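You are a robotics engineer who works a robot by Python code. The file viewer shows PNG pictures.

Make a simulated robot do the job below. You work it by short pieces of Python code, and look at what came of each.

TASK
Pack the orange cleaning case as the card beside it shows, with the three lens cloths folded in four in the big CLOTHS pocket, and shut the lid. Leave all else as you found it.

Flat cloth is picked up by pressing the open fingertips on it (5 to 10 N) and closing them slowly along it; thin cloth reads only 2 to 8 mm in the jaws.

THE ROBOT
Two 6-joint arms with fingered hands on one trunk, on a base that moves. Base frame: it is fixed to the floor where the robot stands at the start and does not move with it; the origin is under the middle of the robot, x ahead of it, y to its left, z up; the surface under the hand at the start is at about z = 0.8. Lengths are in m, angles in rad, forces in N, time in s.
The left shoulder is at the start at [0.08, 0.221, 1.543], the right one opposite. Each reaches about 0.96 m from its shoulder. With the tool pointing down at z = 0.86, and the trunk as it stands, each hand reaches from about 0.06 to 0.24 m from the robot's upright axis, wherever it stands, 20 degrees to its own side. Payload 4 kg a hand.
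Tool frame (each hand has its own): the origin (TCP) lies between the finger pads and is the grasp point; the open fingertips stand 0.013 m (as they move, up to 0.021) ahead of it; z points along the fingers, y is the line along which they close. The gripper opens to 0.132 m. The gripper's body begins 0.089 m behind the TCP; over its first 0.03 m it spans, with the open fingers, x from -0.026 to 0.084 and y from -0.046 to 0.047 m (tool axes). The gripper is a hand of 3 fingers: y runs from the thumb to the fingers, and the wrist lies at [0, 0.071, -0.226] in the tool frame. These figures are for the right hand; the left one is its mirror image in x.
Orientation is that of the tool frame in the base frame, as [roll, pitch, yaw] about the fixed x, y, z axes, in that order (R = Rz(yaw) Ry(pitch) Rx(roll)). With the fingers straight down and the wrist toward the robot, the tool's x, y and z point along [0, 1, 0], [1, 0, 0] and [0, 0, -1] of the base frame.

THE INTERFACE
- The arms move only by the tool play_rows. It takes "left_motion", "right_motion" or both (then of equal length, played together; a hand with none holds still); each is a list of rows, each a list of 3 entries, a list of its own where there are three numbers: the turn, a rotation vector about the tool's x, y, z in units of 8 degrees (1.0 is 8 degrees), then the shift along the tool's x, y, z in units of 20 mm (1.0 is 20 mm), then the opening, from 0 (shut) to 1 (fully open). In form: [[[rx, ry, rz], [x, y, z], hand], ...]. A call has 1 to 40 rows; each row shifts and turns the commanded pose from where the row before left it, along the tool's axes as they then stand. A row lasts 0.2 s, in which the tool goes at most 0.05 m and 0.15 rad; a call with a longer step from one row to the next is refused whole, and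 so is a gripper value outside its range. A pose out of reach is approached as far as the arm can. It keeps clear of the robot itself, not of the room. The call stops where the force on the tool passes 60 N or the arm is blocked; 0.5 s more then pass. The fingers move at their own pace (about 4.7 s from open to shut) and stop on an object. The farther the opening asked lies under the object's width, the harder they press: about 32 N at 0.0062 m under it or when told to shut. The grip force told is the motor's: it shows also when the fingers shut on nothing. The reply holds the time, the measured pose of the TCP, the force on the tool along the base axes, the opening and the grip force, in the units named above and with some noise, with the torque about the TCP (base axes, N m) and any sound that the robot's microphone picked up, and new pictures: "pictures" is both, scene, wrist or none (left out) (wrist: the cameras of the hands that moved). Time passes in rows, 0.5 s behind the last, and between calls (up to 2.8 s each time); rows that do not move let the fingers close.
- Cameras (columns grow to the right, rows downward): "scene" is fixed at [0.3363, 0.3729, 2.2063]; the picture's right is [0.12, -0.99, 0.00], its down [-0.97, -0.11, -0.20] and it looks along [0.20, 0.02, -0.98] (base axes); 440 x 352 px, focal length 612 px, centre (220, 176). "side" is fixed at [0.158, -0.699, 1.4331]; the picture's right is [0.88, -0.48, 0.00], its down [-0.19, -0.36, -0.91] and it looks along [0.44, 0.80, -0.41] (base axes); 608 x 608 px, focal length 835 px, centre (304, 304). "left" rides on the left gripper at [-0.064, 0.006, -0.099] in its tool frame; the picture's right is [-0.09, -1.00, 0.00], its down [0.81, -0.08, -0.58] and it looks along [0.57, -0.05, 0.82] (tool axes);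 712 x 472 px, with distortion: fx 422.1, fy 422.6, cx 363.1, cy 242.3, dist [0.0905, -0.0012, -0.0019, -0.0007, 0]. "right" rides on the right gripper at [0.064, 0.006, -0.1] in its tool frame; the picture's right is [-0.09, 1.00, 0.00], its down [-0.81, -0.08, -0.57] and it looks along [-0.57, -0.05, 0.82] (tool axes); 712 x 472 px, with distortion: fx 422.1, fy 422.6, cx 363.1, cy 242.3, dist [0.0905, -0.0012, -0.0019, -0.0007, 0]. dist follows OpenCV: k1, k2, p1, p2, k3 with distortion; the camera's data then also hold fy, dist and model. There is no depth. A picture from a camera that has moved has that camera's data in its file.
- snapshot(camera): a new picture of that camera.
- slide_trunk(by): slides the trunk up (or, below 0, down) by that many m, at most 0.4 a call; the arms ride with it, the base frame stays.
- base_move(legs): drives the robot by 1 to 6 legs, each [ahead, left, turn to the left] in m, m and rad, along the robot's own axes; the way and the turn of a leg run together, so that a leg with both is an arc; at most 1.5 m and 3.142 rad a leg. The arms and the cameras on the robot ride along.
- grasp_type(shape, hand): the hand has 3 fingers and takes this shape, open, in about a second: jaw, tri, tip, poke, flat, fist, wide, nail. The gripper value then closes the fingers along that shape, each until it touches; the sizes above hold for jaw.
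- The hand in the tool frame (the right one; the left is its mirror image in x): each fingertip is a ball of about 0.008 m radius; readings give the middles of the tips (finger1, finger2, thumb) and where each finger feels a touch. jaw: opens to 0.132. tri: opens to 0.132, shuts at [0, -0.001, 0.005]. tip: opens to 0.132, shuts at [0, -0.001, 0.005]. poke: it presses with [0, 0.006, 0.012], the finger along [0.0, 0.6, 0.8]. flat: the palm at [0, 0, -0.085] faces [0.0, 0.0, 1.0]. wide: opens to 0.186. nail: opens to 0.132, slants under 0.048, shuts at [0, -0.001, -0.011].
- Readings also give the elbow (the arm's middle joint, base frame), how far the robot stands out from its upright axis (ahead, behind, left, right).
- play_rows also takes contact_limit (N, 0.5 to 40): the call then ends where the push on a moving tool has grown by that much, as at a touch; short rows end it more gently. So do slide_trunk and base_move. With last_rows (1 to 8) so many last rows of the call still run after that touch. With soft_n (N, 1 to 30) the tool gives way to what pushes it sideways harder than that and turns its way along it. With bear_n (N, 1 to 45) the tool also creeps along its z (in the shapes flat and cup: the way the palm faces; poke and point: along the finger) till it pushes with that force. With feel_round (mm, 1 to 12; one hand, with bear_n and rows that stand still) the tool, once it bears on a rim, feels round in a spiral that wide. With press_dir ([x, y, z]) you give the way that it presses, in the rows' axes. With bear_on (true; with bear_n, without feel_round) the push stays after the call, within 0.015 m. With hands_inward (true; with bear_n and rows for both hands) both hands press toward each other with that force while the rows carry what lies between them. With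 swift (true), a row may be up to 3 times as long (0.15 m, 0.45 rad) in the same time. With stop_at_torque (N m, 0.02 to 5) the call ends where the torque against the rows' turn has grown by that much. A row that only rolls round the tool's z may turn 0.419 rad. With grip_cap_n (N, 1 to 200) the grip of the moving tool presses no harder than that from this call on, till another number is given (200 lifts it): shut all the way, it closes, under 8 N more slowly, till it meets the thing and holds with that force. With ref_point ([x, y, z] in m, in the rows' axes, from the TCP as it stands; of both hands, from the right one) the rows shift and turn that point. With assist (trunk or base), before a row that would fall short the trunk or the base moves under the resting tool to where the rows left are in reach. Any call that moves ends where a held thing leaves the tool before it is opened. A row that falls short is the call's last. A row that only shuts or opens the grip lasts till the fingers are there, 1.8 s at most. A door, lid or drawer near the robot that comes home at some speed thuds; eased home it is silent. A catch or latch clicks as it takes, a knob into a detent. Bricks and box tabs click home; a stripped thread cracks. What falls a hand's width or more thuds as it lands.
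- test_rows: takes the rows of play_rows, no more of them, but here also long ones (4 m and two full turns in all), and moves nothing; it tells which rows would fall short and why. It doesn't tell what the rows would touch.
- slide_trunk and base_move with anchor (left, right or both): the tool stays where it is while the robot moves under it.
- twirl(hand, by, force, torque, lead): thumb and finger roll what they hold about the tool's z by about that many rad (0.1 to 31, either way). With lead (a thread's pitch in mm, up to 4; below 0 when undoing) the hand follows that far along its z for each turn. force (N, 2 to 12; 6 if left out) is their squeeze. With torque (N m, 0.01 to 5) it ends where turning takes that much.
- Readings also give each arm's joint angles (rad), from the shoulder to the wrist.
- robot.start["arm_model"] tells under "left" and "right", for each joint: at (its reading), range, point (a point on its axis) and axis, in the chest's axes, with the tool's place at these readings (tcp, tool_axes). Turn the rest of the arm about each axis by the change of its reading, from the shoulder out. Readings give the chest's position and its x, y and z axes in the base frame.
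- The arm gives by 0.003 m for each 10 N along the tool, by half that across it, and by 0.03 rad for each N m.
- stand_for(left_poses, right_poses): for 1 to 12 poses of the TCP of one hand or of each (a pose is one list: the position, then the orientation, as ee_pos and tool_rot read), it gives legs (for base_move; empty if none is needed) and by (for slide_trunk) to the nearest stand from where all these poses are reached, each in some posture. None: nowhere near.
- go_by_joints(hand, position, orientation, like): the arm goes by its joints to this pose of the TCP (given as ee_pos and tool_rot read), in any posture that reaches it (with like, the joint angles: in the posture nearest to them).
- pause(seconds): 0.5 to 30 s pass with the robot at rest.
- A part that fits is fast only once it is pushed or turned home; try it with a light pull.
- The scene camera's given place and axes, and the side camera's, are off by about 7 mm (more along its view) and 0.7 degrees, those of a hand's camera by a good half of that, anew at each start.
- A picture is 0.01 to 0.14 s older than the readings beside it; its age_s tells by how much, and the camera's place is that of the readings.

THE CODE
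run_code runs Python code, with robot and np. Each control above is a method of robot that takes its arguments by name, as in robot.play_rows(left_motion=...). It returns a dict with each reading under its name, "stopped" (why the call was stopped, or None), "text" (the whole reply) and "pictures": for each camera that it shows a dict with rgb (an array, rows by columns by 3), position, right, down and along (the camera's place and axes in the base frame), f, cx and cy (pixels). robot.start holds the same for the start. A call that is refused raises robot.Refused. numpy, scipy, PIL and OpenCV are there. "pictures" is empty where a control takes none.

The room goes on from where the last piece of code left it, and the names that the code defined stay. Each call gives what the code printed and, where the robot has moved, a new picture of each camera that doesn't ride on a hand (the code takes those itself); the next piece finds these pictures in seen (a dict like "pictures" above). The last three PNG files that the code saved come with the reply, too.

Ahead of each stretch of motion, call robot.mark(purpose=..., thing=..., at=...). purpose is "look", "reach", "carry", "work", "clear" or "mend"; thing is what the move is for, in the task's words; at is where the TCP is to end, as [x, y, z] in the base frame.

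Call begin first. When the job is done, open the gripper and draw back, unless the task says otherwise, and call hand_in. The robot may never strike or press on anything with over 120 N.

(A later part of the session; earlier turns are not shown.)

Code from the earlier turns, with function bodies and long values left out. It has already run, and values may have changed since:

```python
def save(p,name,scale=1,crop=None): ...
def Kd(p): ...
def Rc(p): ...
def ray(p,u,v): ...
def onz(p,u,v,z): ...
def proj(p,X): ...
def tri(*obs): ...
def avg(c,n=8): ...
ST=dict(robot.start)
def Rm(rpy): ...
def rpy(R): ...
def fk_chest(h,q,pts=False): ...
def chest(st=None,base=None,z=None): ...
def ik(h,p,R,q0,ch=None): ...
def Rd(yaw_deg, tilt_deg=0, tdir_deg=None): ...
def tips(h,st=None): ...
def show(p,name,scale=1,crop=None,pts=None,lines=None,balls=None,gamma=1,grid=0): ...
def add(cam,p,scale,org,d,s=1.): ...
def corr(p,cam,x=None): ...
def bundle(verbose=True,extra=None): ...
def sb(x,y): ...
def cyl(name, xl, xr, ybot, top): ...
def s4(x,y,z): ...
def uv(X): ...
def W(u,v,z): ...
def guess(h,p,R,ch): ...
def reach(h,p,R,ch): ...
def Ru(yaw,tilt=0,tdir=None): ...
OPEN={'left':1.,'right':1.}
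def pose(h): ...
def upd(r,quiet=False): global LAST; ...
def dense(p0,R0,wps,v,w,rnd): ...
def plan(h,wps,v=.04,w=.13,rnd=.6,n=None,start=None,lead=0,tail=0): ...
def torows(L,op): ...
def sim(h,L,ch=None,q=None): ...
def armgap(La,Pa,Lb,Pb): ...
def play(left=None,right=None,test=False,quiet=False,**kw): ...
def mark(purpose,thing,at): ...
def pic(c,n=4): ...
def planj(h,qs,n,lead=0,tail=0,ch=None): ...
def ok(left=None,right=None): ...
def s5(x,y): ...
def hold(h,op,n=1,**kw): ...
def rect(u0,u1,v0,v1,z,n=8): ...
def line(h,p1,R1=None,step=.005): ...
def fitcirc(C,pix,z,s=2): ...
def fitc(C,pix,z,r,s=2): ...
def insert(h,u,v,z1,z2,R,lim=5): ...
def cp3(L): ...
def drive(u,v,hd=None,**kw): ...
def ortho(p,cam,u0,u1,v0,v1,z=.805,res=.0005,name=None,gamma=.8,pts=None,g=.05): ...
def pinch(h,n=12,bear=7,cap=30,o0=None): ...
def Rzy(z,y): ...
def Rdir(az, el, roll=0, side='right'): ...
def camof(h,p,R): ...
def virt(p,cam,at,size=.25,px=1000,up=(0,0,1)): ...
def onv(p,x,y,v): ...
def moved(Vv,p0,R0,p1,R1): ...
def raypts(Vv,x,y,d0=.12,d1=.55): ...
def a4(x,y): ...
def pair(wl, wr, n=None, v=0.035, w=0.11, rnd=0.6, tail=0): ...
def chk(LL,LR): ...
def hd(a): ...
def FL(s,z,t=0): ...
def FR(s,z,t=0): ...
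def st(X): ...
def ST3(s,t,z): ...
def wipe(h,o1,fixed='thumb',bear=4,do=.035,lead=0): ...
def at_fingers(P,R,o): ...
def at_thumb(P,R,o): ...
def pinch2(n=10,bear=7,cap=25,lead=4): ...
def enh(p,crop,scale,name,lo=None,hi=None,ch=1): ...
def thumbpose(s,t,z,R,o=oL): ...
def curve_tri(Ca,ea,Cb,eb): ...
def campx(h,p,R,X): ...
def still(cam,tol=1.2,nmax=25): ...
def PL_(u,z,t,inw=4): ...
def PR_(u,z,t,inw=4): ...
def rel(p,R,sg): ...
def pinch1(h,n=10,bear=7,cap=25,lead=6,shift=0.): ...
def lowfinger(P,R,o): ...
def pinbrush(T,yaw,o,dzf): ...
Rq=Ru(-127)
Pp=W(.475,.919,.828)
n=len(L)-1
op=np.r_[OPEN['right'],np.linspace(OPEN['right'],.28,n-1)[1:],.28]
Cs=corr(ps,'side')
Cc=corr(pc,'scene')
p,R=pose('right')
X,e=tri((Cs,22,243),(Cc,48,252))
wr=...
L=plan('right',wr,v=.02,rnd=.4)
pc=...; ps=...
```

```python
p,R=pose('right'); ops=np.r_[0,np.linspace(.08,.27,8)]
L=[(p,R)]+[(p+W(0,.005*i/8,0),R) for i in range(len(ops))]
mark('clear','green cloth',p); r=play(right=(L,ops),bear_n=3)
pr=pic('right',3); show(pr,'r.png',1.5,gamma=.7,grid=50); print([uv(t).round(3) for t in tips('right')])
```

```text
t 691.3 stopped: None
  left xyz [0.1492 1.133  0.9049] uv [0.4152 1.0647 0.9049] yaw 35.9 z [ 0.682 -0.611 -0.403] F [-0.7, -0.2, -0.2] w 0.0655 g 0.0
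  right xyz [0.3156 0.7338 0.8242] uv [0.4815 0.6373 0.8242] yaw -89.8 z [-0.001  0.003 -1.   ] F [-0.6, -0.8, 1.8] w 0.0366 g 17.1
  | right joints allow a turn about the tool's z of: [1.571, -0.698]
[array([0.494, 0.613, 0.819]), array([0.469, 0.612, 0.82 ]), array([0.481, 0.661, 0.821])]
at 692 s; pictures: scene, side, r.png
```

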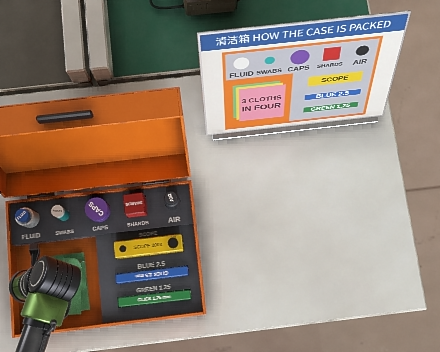

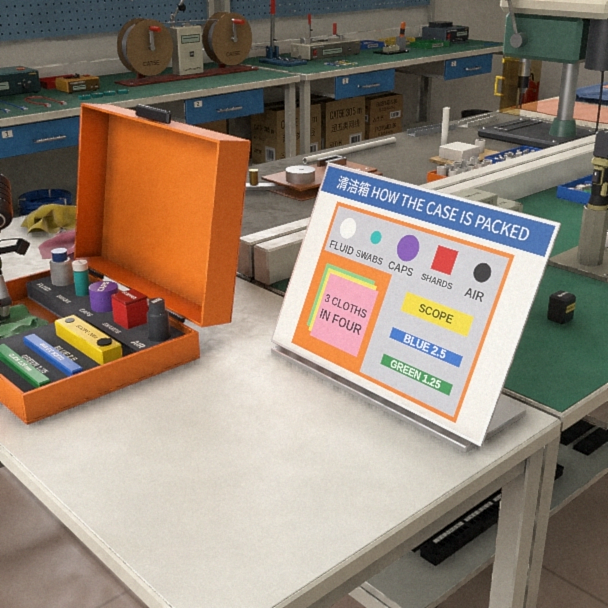

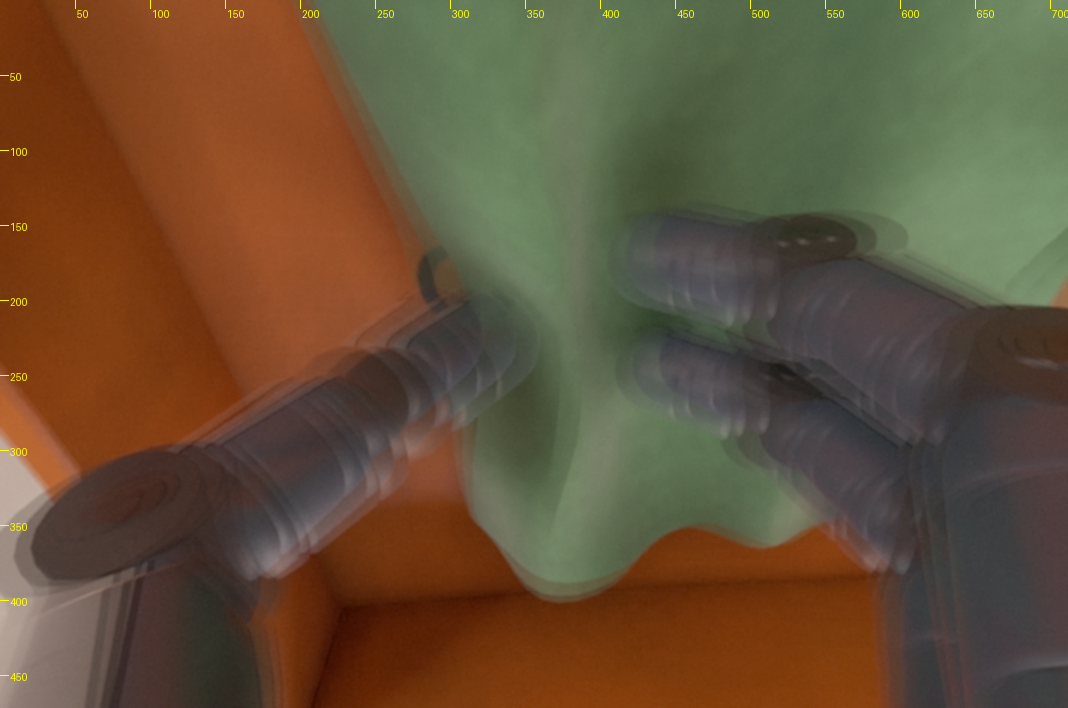

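```python
pr=pic('right',3); ps=pic('side',5); show(pr,'r.png',1.5,gamma=.7,grid=50); show(ps,'s.png',5,crop=(0,260,120,380),gamma=.7,grid=20); print(robot.snapshot(camera='right')['text'][:300])
```

```text
taken
at 692 s; pictures: r.png, s.png
```

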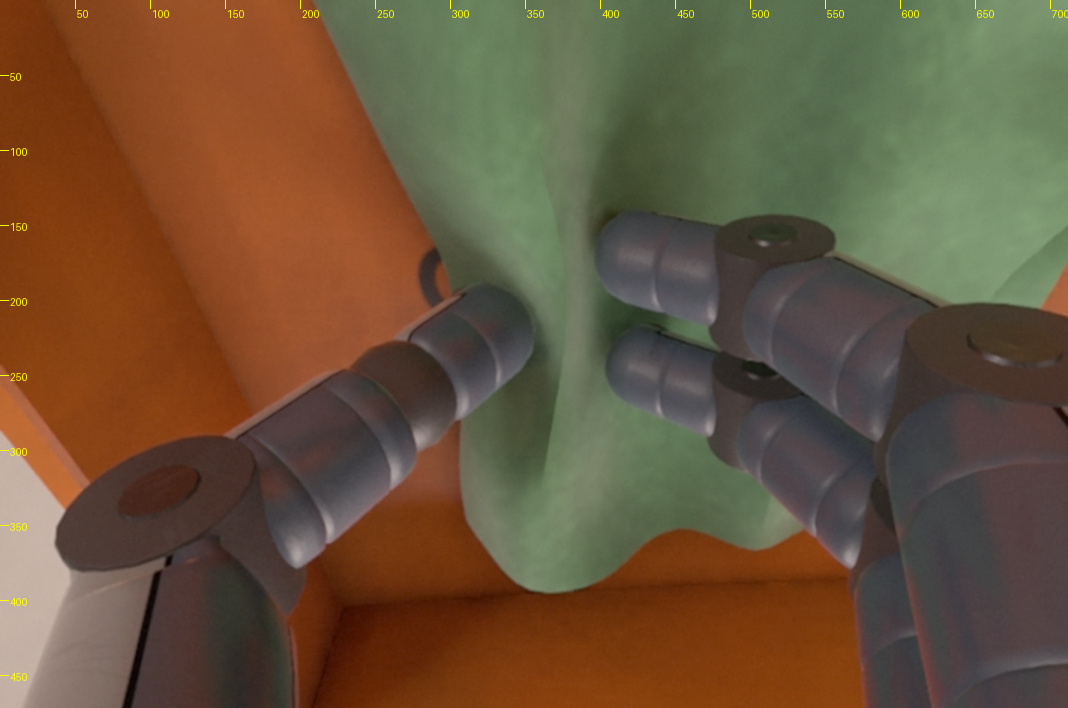

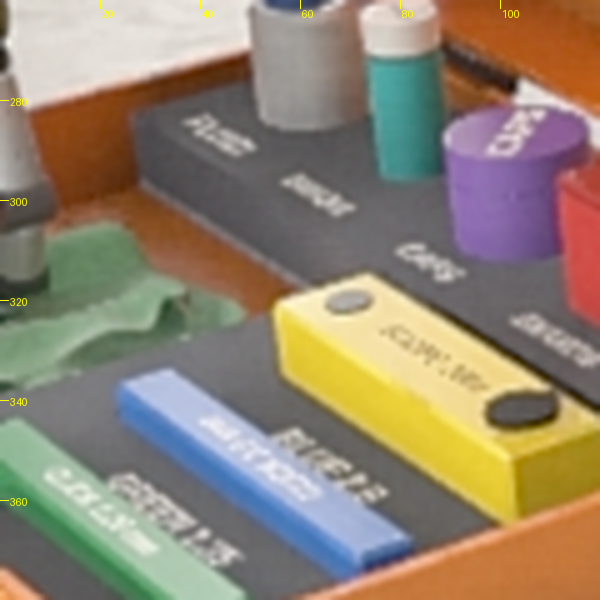

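```python
p,R=pose('right'); ops=np.r_[np.linspace(.16,.30,7),.32,.34,.35,.36]
zs=np.r_[[-.002]*7,.001,.008,.018,.028]
L=[(p,R)]+[(p+[0,0,z],R) for z in zs]
mark('clear','green cloth',L[-1][0]); r=play(right=(L,ops))
pr=pic('right',3); ps=pic('side',5); show(pr,'r.png',1.5,gamma=.7,grid=50); show(ps,'s.png',5,crop=(0,260,120,380),gamma=.7,grid=20); print([uv(t).round(3) for t in tips('right')])
```

```text
t 695.2 stopped: None
  left xyz [0.1493 1.1329 0.9049] uv [0.4152 1.0646 0.9049] yaw 35.9 z [ 0.681 -0.61  -0.405] F [-0.9, -0.3, -0.7] w 0.0655 g 0.1
  right xyz [0.3155 0.734  0.8516] uv [0.4815 0.6376 0.8516] yaw -89.8 z [-0.003  0.003 -1.   ] F [0.4, -0.6, -1.0] w 0.0465 g 0.1
  | right joints allow a turn about the tool's z of: [1.571, -0.349]
[array([0.493, 0.607, 0.844]), array([0.47 , 0.607, 0.847]), array([0.481, 0.67 , 0.848])]
at 695 s; pictures: scene, side, r.png, s.png
```

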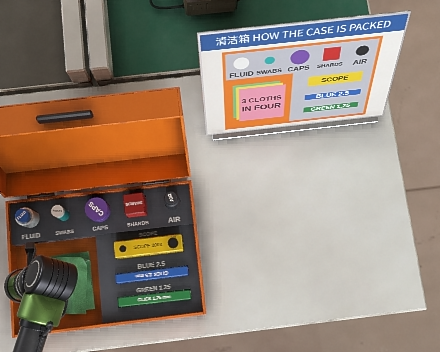

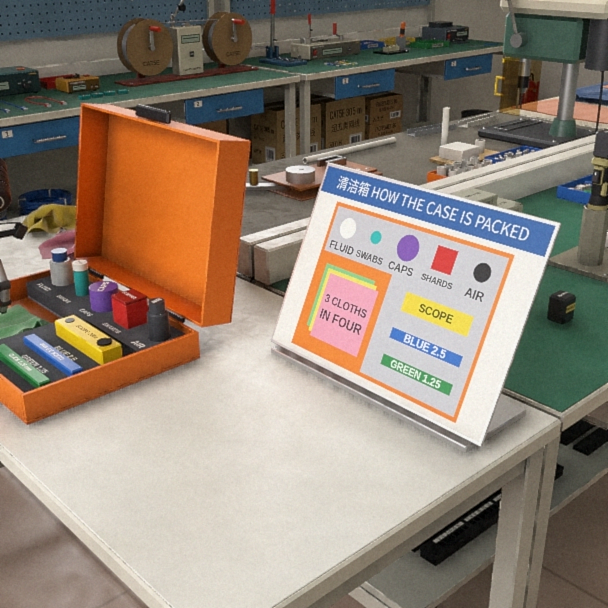

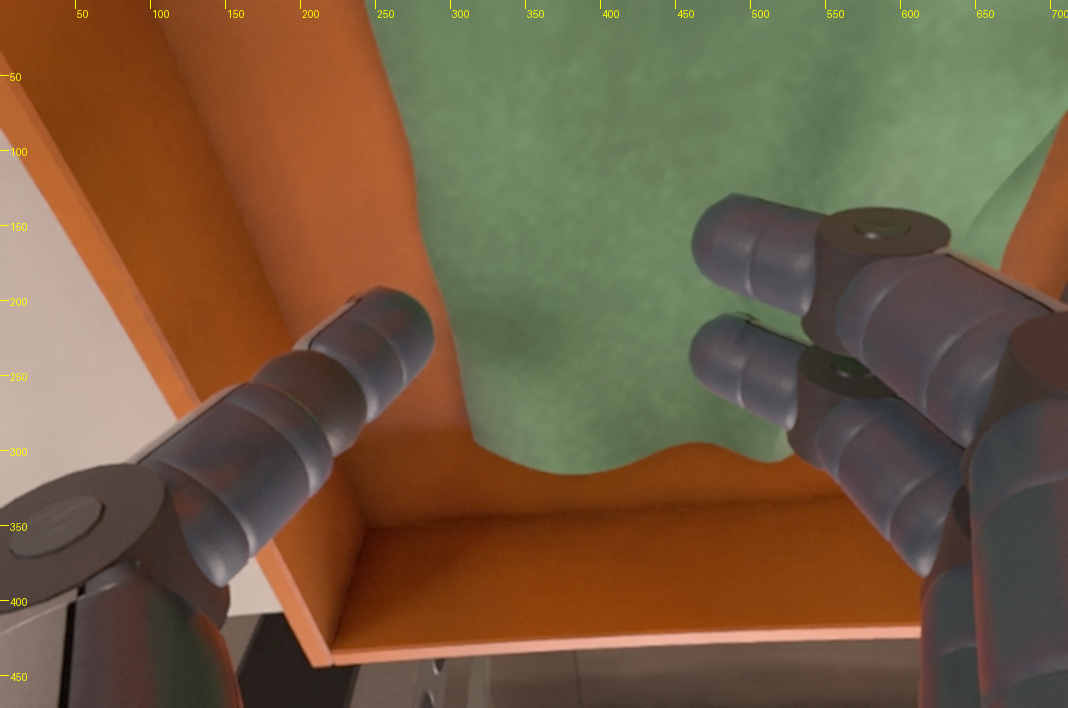

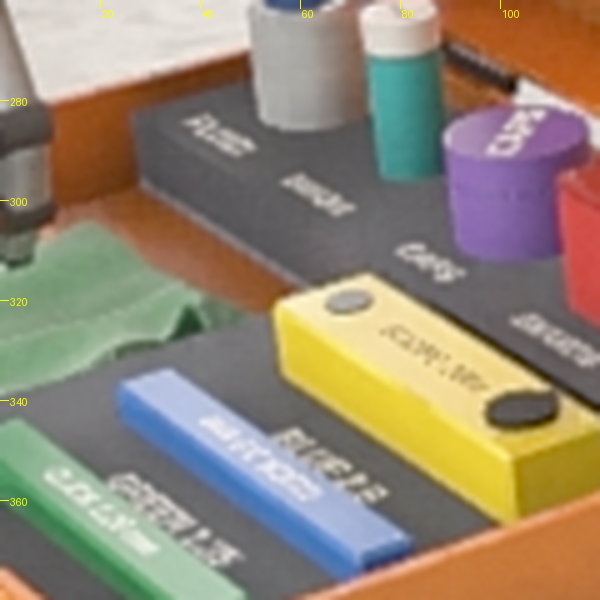

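```python
wl=[(W(.47,1.09,.93),Ru(55,60,-30)),(W(.58,1.10,.925),Ru(80,56,-8)),(W(.675,1.10,.90),Ru(90,55,0))]
wr=[(W(.48,.64,.92),Ru(-90,10,0)),(W(.52,.80,.97),Ru(-70,45,20)),(W(.62,.93,.95),Ru(-50,62,40))]
LL,LR=pair(wl,wr,v=.04,w=.13); chk(LL,LR); n=len(LL)-1
a=(LL,np.linspace(OPEN['left'],.35,n+1)[1:]); b=(LR,np.linspace(OPEN['right'],.3,n+1)[1:])
if ok(a,b):
    mark('reach','yellow cloth',LL[-1][0]); play(a,b)
    pl=pic('left',4); pr=pic('right',4); pc=pic('scene',6); show(pl,'l.png',1.8,gamma=.7,grid=50); show(pr,'r.png',1.8,gamma=.7,grid=50); ortho(pc,'scene',.36,.70,.48,.74,z=.815,res=.0005,g=.02,name='c.png')
```

```text
left rows 16 maxerr 0.0000 minmargin 0.04 at 0 min elbow 1.30 q [ 0.01  0.12  0.    1.3   1.09 -0.82  0.64]
right rows 16 maxerr 0.0000 minmargin 0.17 at 4 min elbow 1.32 q [-0.05  0.16  0.    1.32  1.21 -1.38  0.31]
armgap 0.17 tcp dist 0.186..0.445
t 698.9 stopped: None
  left xyz [0.3933 1.2281 0.8998] uv [0.6749 1.0988 0.8998] yaw 89.7 z [ 0.798  0.191 -0.571] F [-0.9, -0.5, -0.2] w 0.0447 g 0.0
  right xyz [0.3805 1.0518 0.9486] uv [0.6204 0.9307 0.9486] yaw -50.0 z [ 0.521  0.708 -0.476] F [0.1, -2.1, -0.7] w 0.039 g 0.0
  | left joints allow a turn about the tool's z of: [4.712, -1.222]
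  | right joints allow a turn about the tool's z of: [2.094, -3.491]
at 699 s; pictures: scene, side, l.png, r.png, c.png
```

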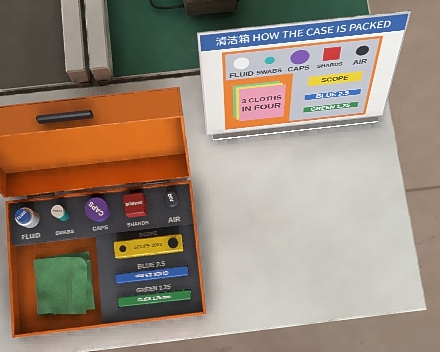

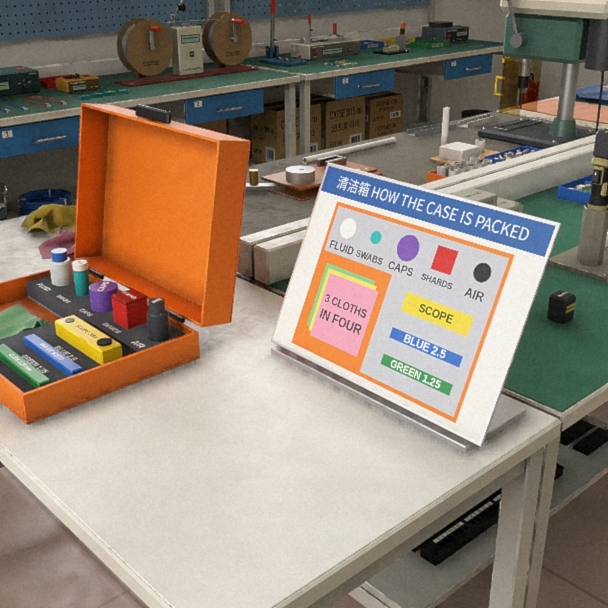

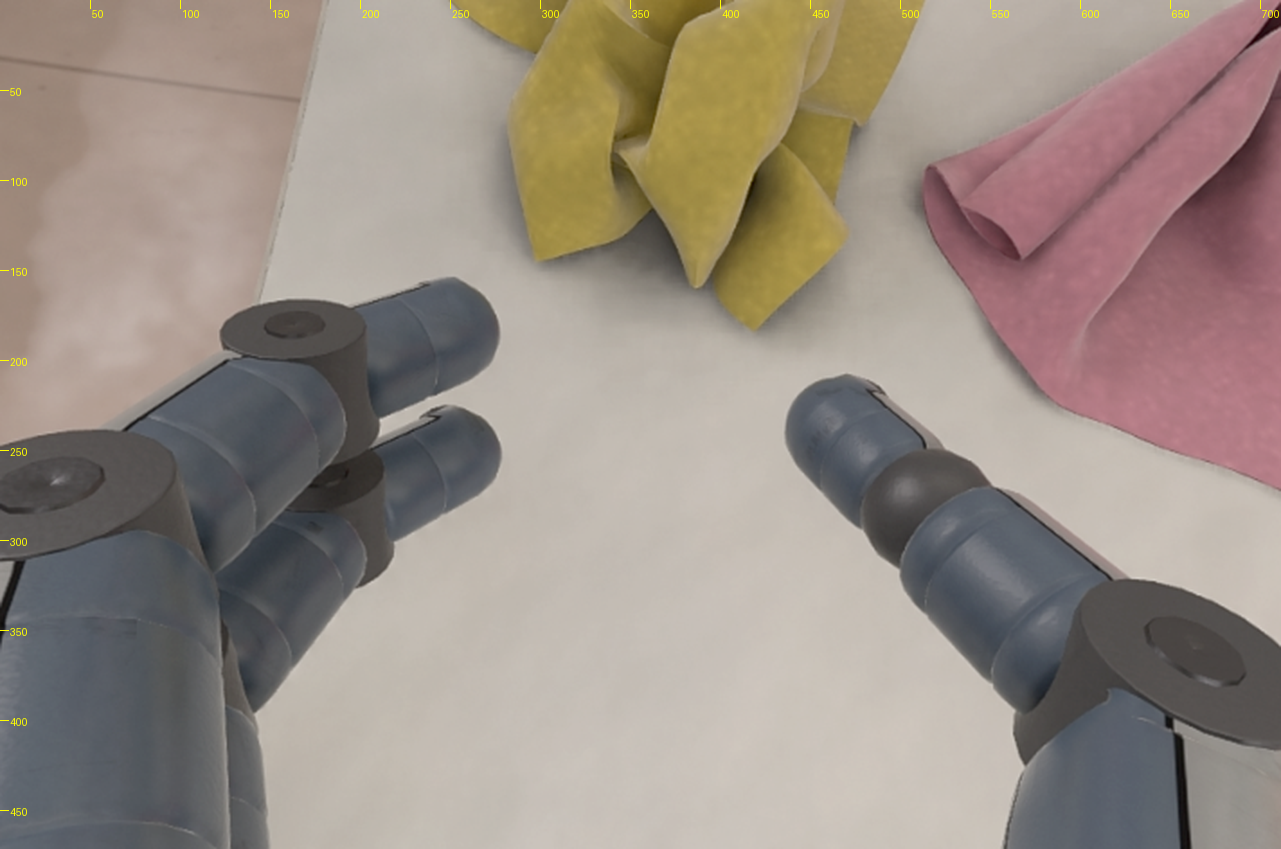

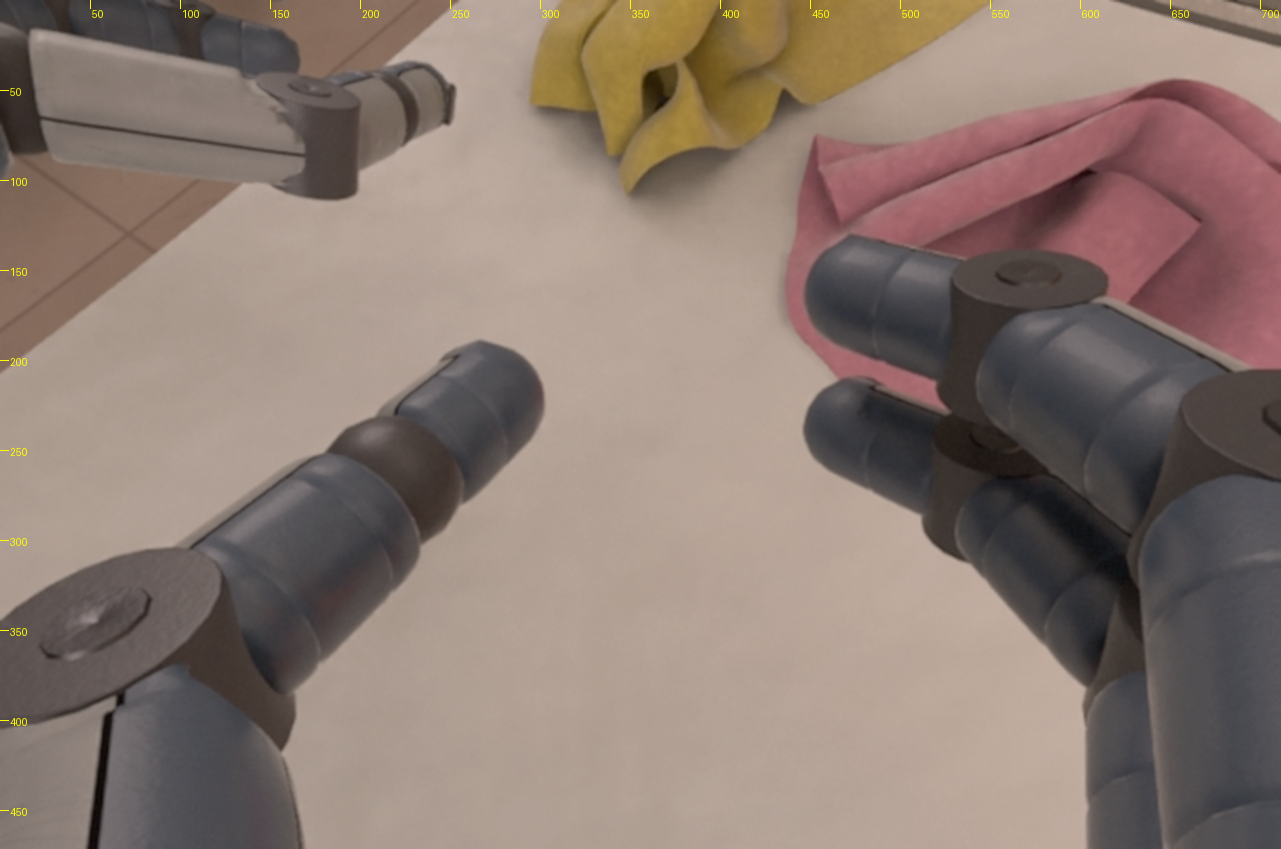

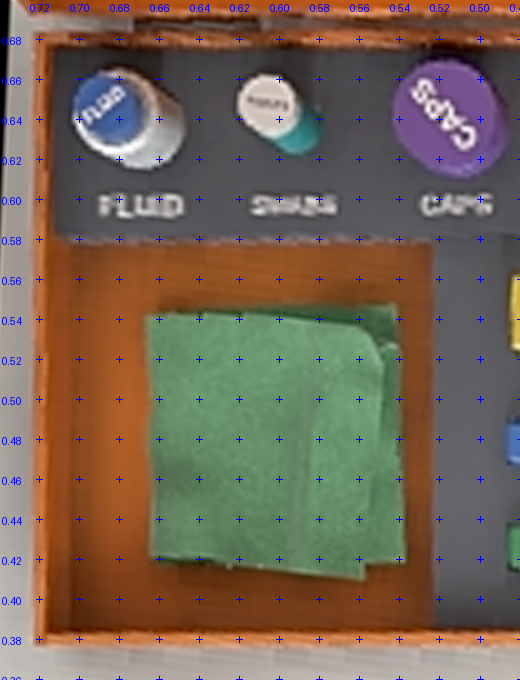

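```python
Cl=corr(pl,'left'); Cr=corr(pr,'right'); pl=pic('left',8); pr=pic('right',8)
show(pl,'l.png',4.6,crop=(250,0,530,200),gamma=.75,grid=20); show(pr,'r.png',5.5,crop=(280,0,500,125),gamma=.6,grid=20)
for n,a,b in [('T1',(299,144),(296,58)),('T2',(387,159),(339,87)),('T3',(419,183),(350,108)),('T3b',(471,130),(405,83)),('T4',(478,69),(435,50))]:
    X,e=tri((Cl,*a),(Cr,*b)); print(n,uv(X).round(3),e)
```

```text
T1 [0.764 1.13  0.802] [0.0001, 0.0001]
T2 [0.759 1.079 0.803] [0.0004, 0.0004]
T3 [0.747 1.06  0.801] [0.0004, 0.0004]
T3b [0.779 1.032 0.811] [0.0018, 0.0018]
T4 [0.816 1.029 0.816] [0.0002, 0.0002]
at 699 s; pictures: l.png, r.png
```

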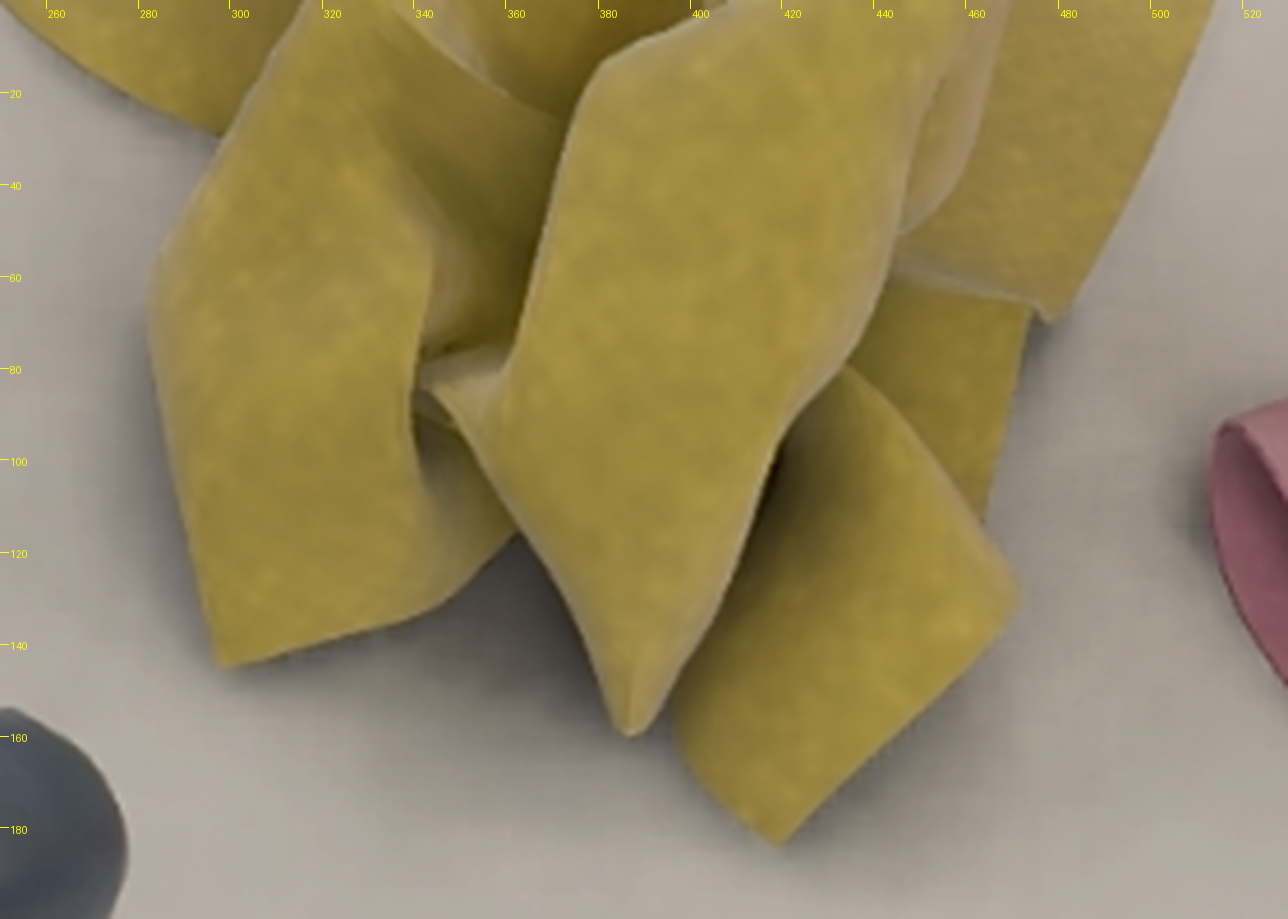

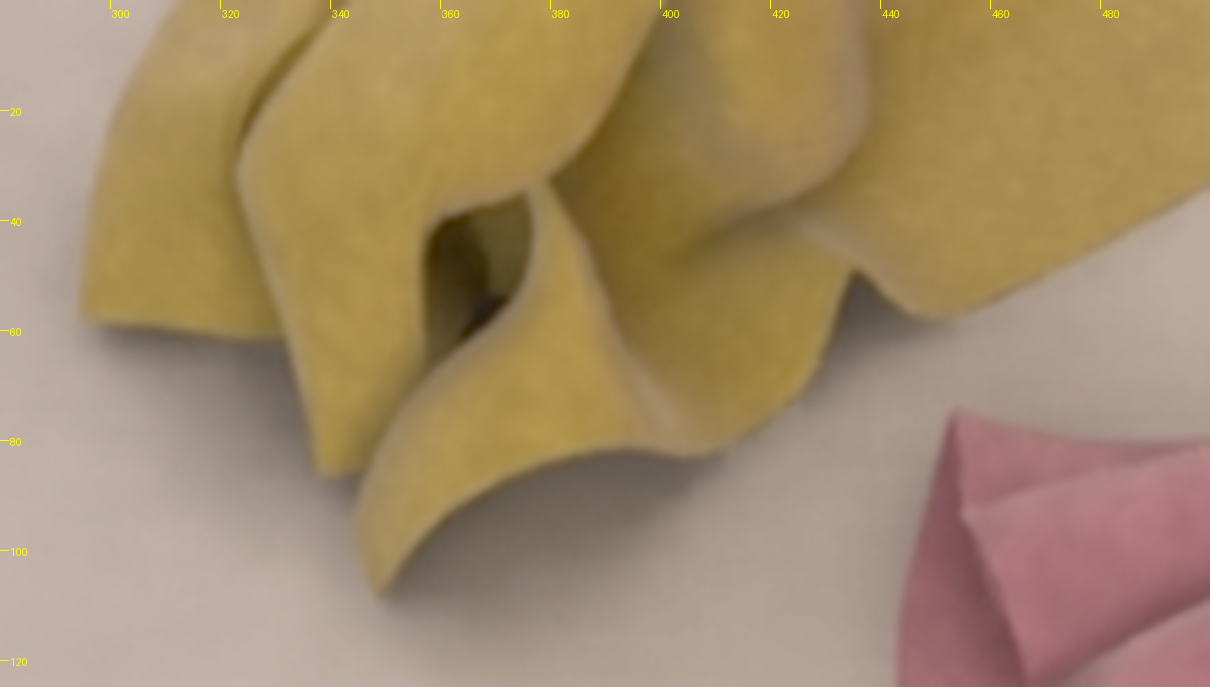

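```python
for n,a,b in [('T1 left',[(295,130),(290,110),(285,85),(283,65),(292,40)],[(296,58),(297,40),(299,25),(303,12),(312,0)]),('T1 near',[(315,141),(335,135)],[(296,58),(315,59),(331,61)]),
              ('T3 right',[(430,172),(445,158),(460,143)],[(350,108),(358,95),(372,85),(392,81),(410,83)]),('T3 left',[(410,177),(402,168),(396,152)],[(350,108),(345,100),(345,90),(350,78),(360,66),(375,50)]),
              ('T2',[(375,130),(360,108),(345,86)],[(339,87),(331,62),(324,33),(330,12)])]:
    print(n,[(tuple(float(x) for x in uv(X).round(3)),sum(e)) for X,e in curve_tri(Cl,a,Cr,b)])
c,A=chest(); print(uv(c))
def lowf(h,P,R,o): return np.array(P)-R@np.array([.012 if h=='left' else -.012,.004+o*.066,.005])
for dz in (0,-.05,-.1):
    chz=(c+[0,0,dz],A)
    print(dz,[round(float(reach(h,lowf(h,W(*P),R,0),R,chz)[1]),2) for h,P,R in [('left',(.78,1.12,.81),Ru(60,52,-30)),('right',(.765,1.058,.81),Ru(-50,52,40)),('right',(.765,1.058,.81),Ru(-55,58,35)),('left',(.45,1.17,.81),Ru(70,45,-20)),('right',(.45,.96,.81),Ru(-60,45,30))]])
for dz in (0,.05,.09):
    chz=(c+[0,0,dz],A)
    print(dz,[(u,y,round(float(reach('left',W(u,1.165,.814),Ru(y),chz)[1]),2),round(float(reach('right',W(u,.96,.814),Ru(-y),chz)[1]),2)) for u in (.44,.48,.52) for y in (0,15)])
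```

```text
T1 left [((0.77, 1.132, 0.807), 0.0002), ((0.777, 1.135, 0.814), 0.0), ((0.788, 1.138, 0.82), 0.0), ((0.8, 1.14, 0.821), 0.0002), ((0.803, 1.135, 0.83), 0.0086)]
T1 near [((0.765, 1.12, 0.805), 0.0002), ((0.77, 1.11, 0.805), 0.0)]
T3 right [((0.749, 1.056, 0.809), 0.0002), ((0.753, 1.05, 0.818), 0.0), ((0.76, 1.043, 0.822), 0.0)]
T3 left [((0.751, 1.065, 0.8), 0.0), ((0.755, 1.07, 0.802), 0.0), ((0.763, 1.074, 0.804), 0.0)]
T2 [((0.763, 1.088, 0.823), 0.0), ((0.771, 1.097, 0.831), 0.0002), ((0.783, 1.106, 0.83), 0.0002)]
[0.0041 0.9453 1.4883]
0 [-1.0, -1.0, -1.0, 0.51, 0.97]
-0.05 [-1.0, -1.0, -1.0, 0.43, 0.9]
-0.1 [-1.0, -1.0, -1.0, 0.35, 0.74]
0 [(0.44, 0, -0.12, 0.04), (0.44, 15, -0.1, 0.11), (0.48, 0, -0.08, 0.11), (0.48, 15, -0.06, 0.16), (0.52, 0, -0.0, 0.07), (0.52, 15, 0.01, 0.27)]
0.05 [(0.44, 0, 0.05, 0.24), (0.44, 15, 0.07, 0.29), (0.48, 0, 0.12, -1.0), (0.48, 15, 0.13, 0.14), (0.52, 0, 0.2, -1.0), (0.52, 15, 0.23, -1.0)]
0.09 [(0.44, 0, 0.22, -1.0), (0.44, 15, 0.23, -0.04), (0.48, 0, 0.16, -1.0), (0.48, 15, 0.2, -1.0), (0.52, 0, -1.0, -1.0), (0.52, 15, -1.0, -1.0)]
at 699 s; pictures: none, as the robot has not moved
```

```python
def chat(u,v,z): return (W(u,v,z),chest()[1])
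for z in (1.44,1.39,1.34,1.29):
    chz=chat(.042,1.06,z)
    print(z,[round(float(reach(h,lowf(h,W(*P),R,0),R,chz)[1]),2) for h,P,R in [('left',(.775,1.12,.81),Ru(60,52,-30)),('left',(.775,1.12,.81),Ru(60,60,-30)),('right',(.765,1.058,.81),Ru(-50,52,40)),('right',(.765,1.058,.81),Ru(-55,60,35)),('left',(.48,1.17,.81),Ru(65,45,-25)),('right',(.48,.96,.81),Ru(-65,45,25))]])
for z in (1.49,1.53,1.57):
    chz=chat(.042,1.06,z)
    print(z,[(u,y,round(float(reach('left',W(u,1.165,.814),Ru(y),chz)[1]),2),round(float(reach('right',W(u,.96,.814),Ru(-y),chz)[1]),2)) for u in (.46,.50,.54) for y in (0,15)])
```

```text
1.44 [-1.0, -1.0, -1.0, -1.0, 0.69, 0.73]
1.39 [0.54, 0.5, 0.39, 0.47, 0.61, 0.65]
1.34 [0.7, 0.75, 0.63, 0.75, 0.52, 0.51]
1.29 [0.62, 0.69, 0.55, 0.69, 0.38, 0.38]
1.49 [(0.46, 0, -0.09, -0.09), (0.46, 15, -0.04, -0.03), (0.5, 0, -0.05, -0.05), (0.5, 15, -0.0, -0.0), (0.54, 0, 0.01, 0.01), (0.54, 15, 0.05, 0.05)]
1.53 [(0.46, 0, 0.04, 0.04), (0.46, 15, 0.09, 0.09), (0.5, 0, 0.1, 0.1), (0.5, 15, 0.14, 0.14), (0.54, 0, 0.2, 0.2), (0.54, 15, 0.22, 0.22)]
1.57 [(0.46, 0, 0.2, 0.2), (0.46, 15, 0.24, 0.24), (0.5, 0, 0.3, 0.29), (0.5, 15, 0.32, 0.32), (0.54, 0, -1.0, -1.0), (0.54, 15, -1.0, -1.0)]
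at 699 s; pictures: none, as the robot has not moved
```

```python
mark('reach','yellow cloth',pose('left')[0]); drive(.040,1.06,anchor='both'); r=upd(robot.slide_trunk(by=-.115,anchor='both')); print(uv(chest()[0]))
pl=pic('left',4); pr=pic('right',4); Cl=corr(pl,'left'); Cr=corr(pr,'right'); show(pl,'l.png',4,crop=(250,0,530,220),gamma=.75,grid=20); show(pr,'r.png',4.5,crop=(260,0,500,140),gamma=.6,grid=20)
```

```text
t 702.1 stopped: None
  left xyz [0.3945 1.2242 0.8998] uv [0.6751 1.0948 0.8998] yaw 89.5 z [ 0.799  0.187 -0.572] F [-1.0, 0.1, 0.1] w 0.0446 g 0.0
  right xyz [0.3821 1.048  0.9482] uv [0.6211 0.9266 0.9482] yaw -50.4 z [ 0.525  0.705 -0.477] F [-0.5, -1.6, -0.2] w 0.039 g 0.0
base [0.0394 1.057  0.    ] -0.10630869637332575
t 704.4 stopped: None
  left xyz [0.3944 1.2244 0.9004] uv [0.6751 1.095  0.9004] yaw 89.5 z [ 0.799  0.187 -0.572] F [-0.6, -0.5, 0.0] w 0.0446 g 0.0
  right xyz [0.3817 1.0484 0.9489] uv [0.6208 0.9271 0.9489] yaw -50.4 z [ 0.525  0.704 -0.478] F [-0.8, -1.5, -1.4] w 0.039 g 0.0
[0.0428 1.057  1.3734]
at 704 s; pictures: scene, side, l.png, r.png
```

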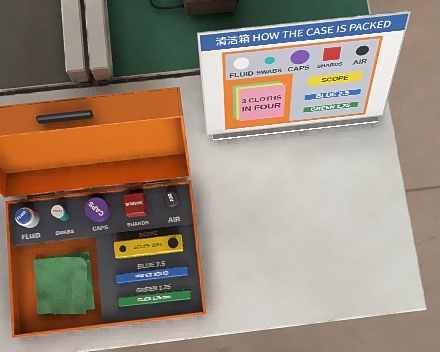

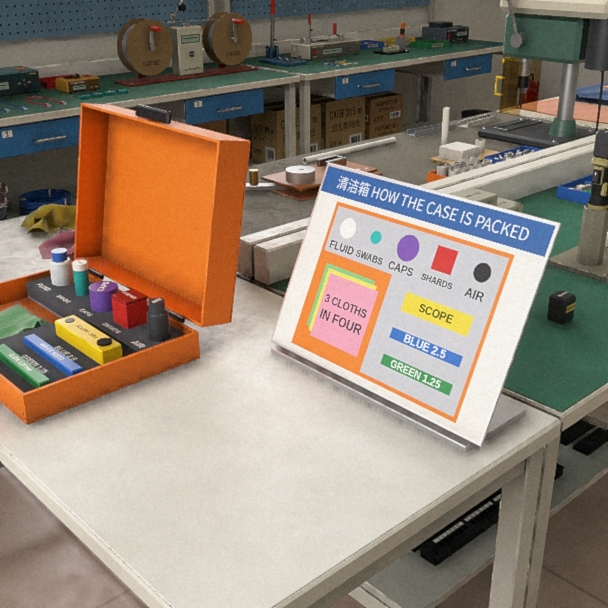

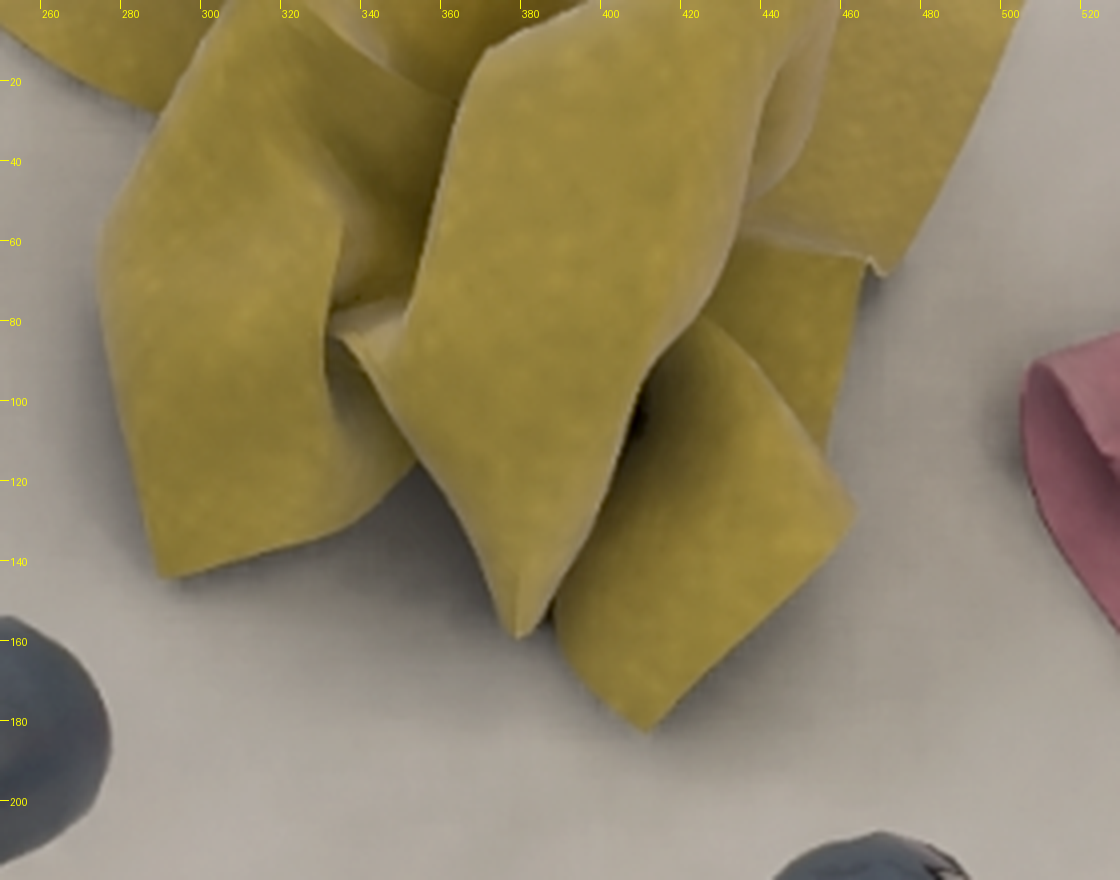

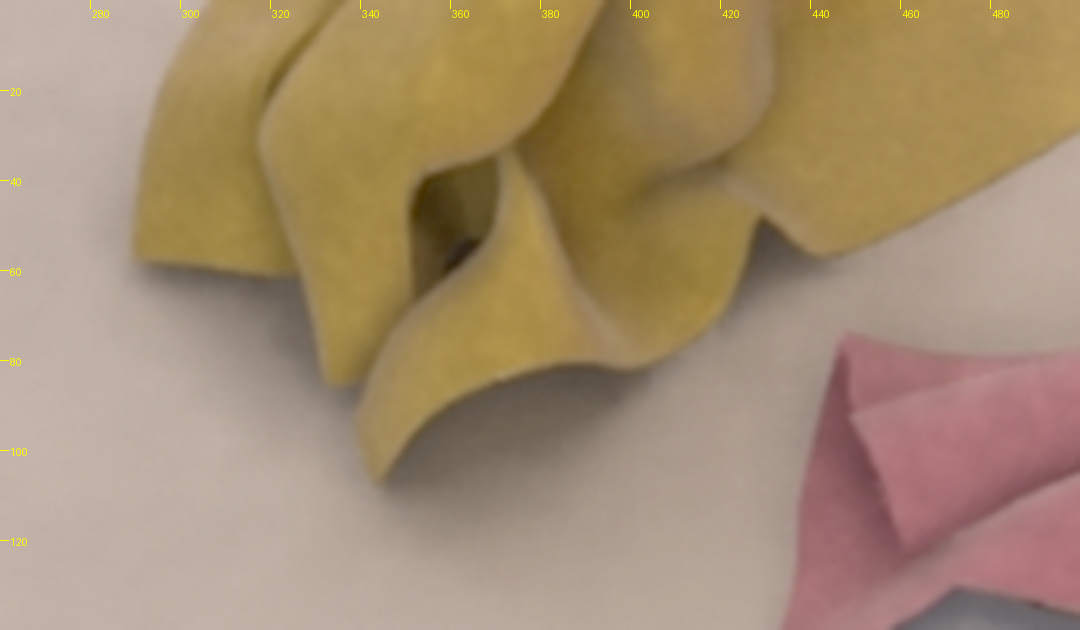

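```python
print(uv(pose('left')[0]), uv(pose('right')[0]))
```

```text
[0.6751 1.095  0.9004] [0.6208 0.9271 0.9489]
at 704 s; pictures: none, as the robot has not moved
```

```python
pl=pic('left',6); pr=pic('right',6); Cl=corr(pl,'left'); Cr=corr(pr,'right')
for nm,a,b in [('T1',(291,144),(290,58)),('T2',(379,159),(333,85)),('T3',(411,183),(343,107))]:
    X,e=tri((Cl,*a),(Cr,*b)); print(nm,uv(X),e)
show(Cl,'a.png',scale=1.6,gamma=.8,grid=50); show(Cr,'b.png',scale=1.6,gamma=.8,grid=50)
ps=pic('scene',4); show(ps,'c.png',scale=2.5)
```

```text
T1 [0.7643 1.1297 0.8009] [0.0004, 0.0004]
T2 [0.7586 1.0793 0.803 ] [0.0, 0.0]
T3 [0.7463 1.0603 0.8009] [0.0002, 0.0002]
at 704 s; pictures: a.png, b.png, c.png
```

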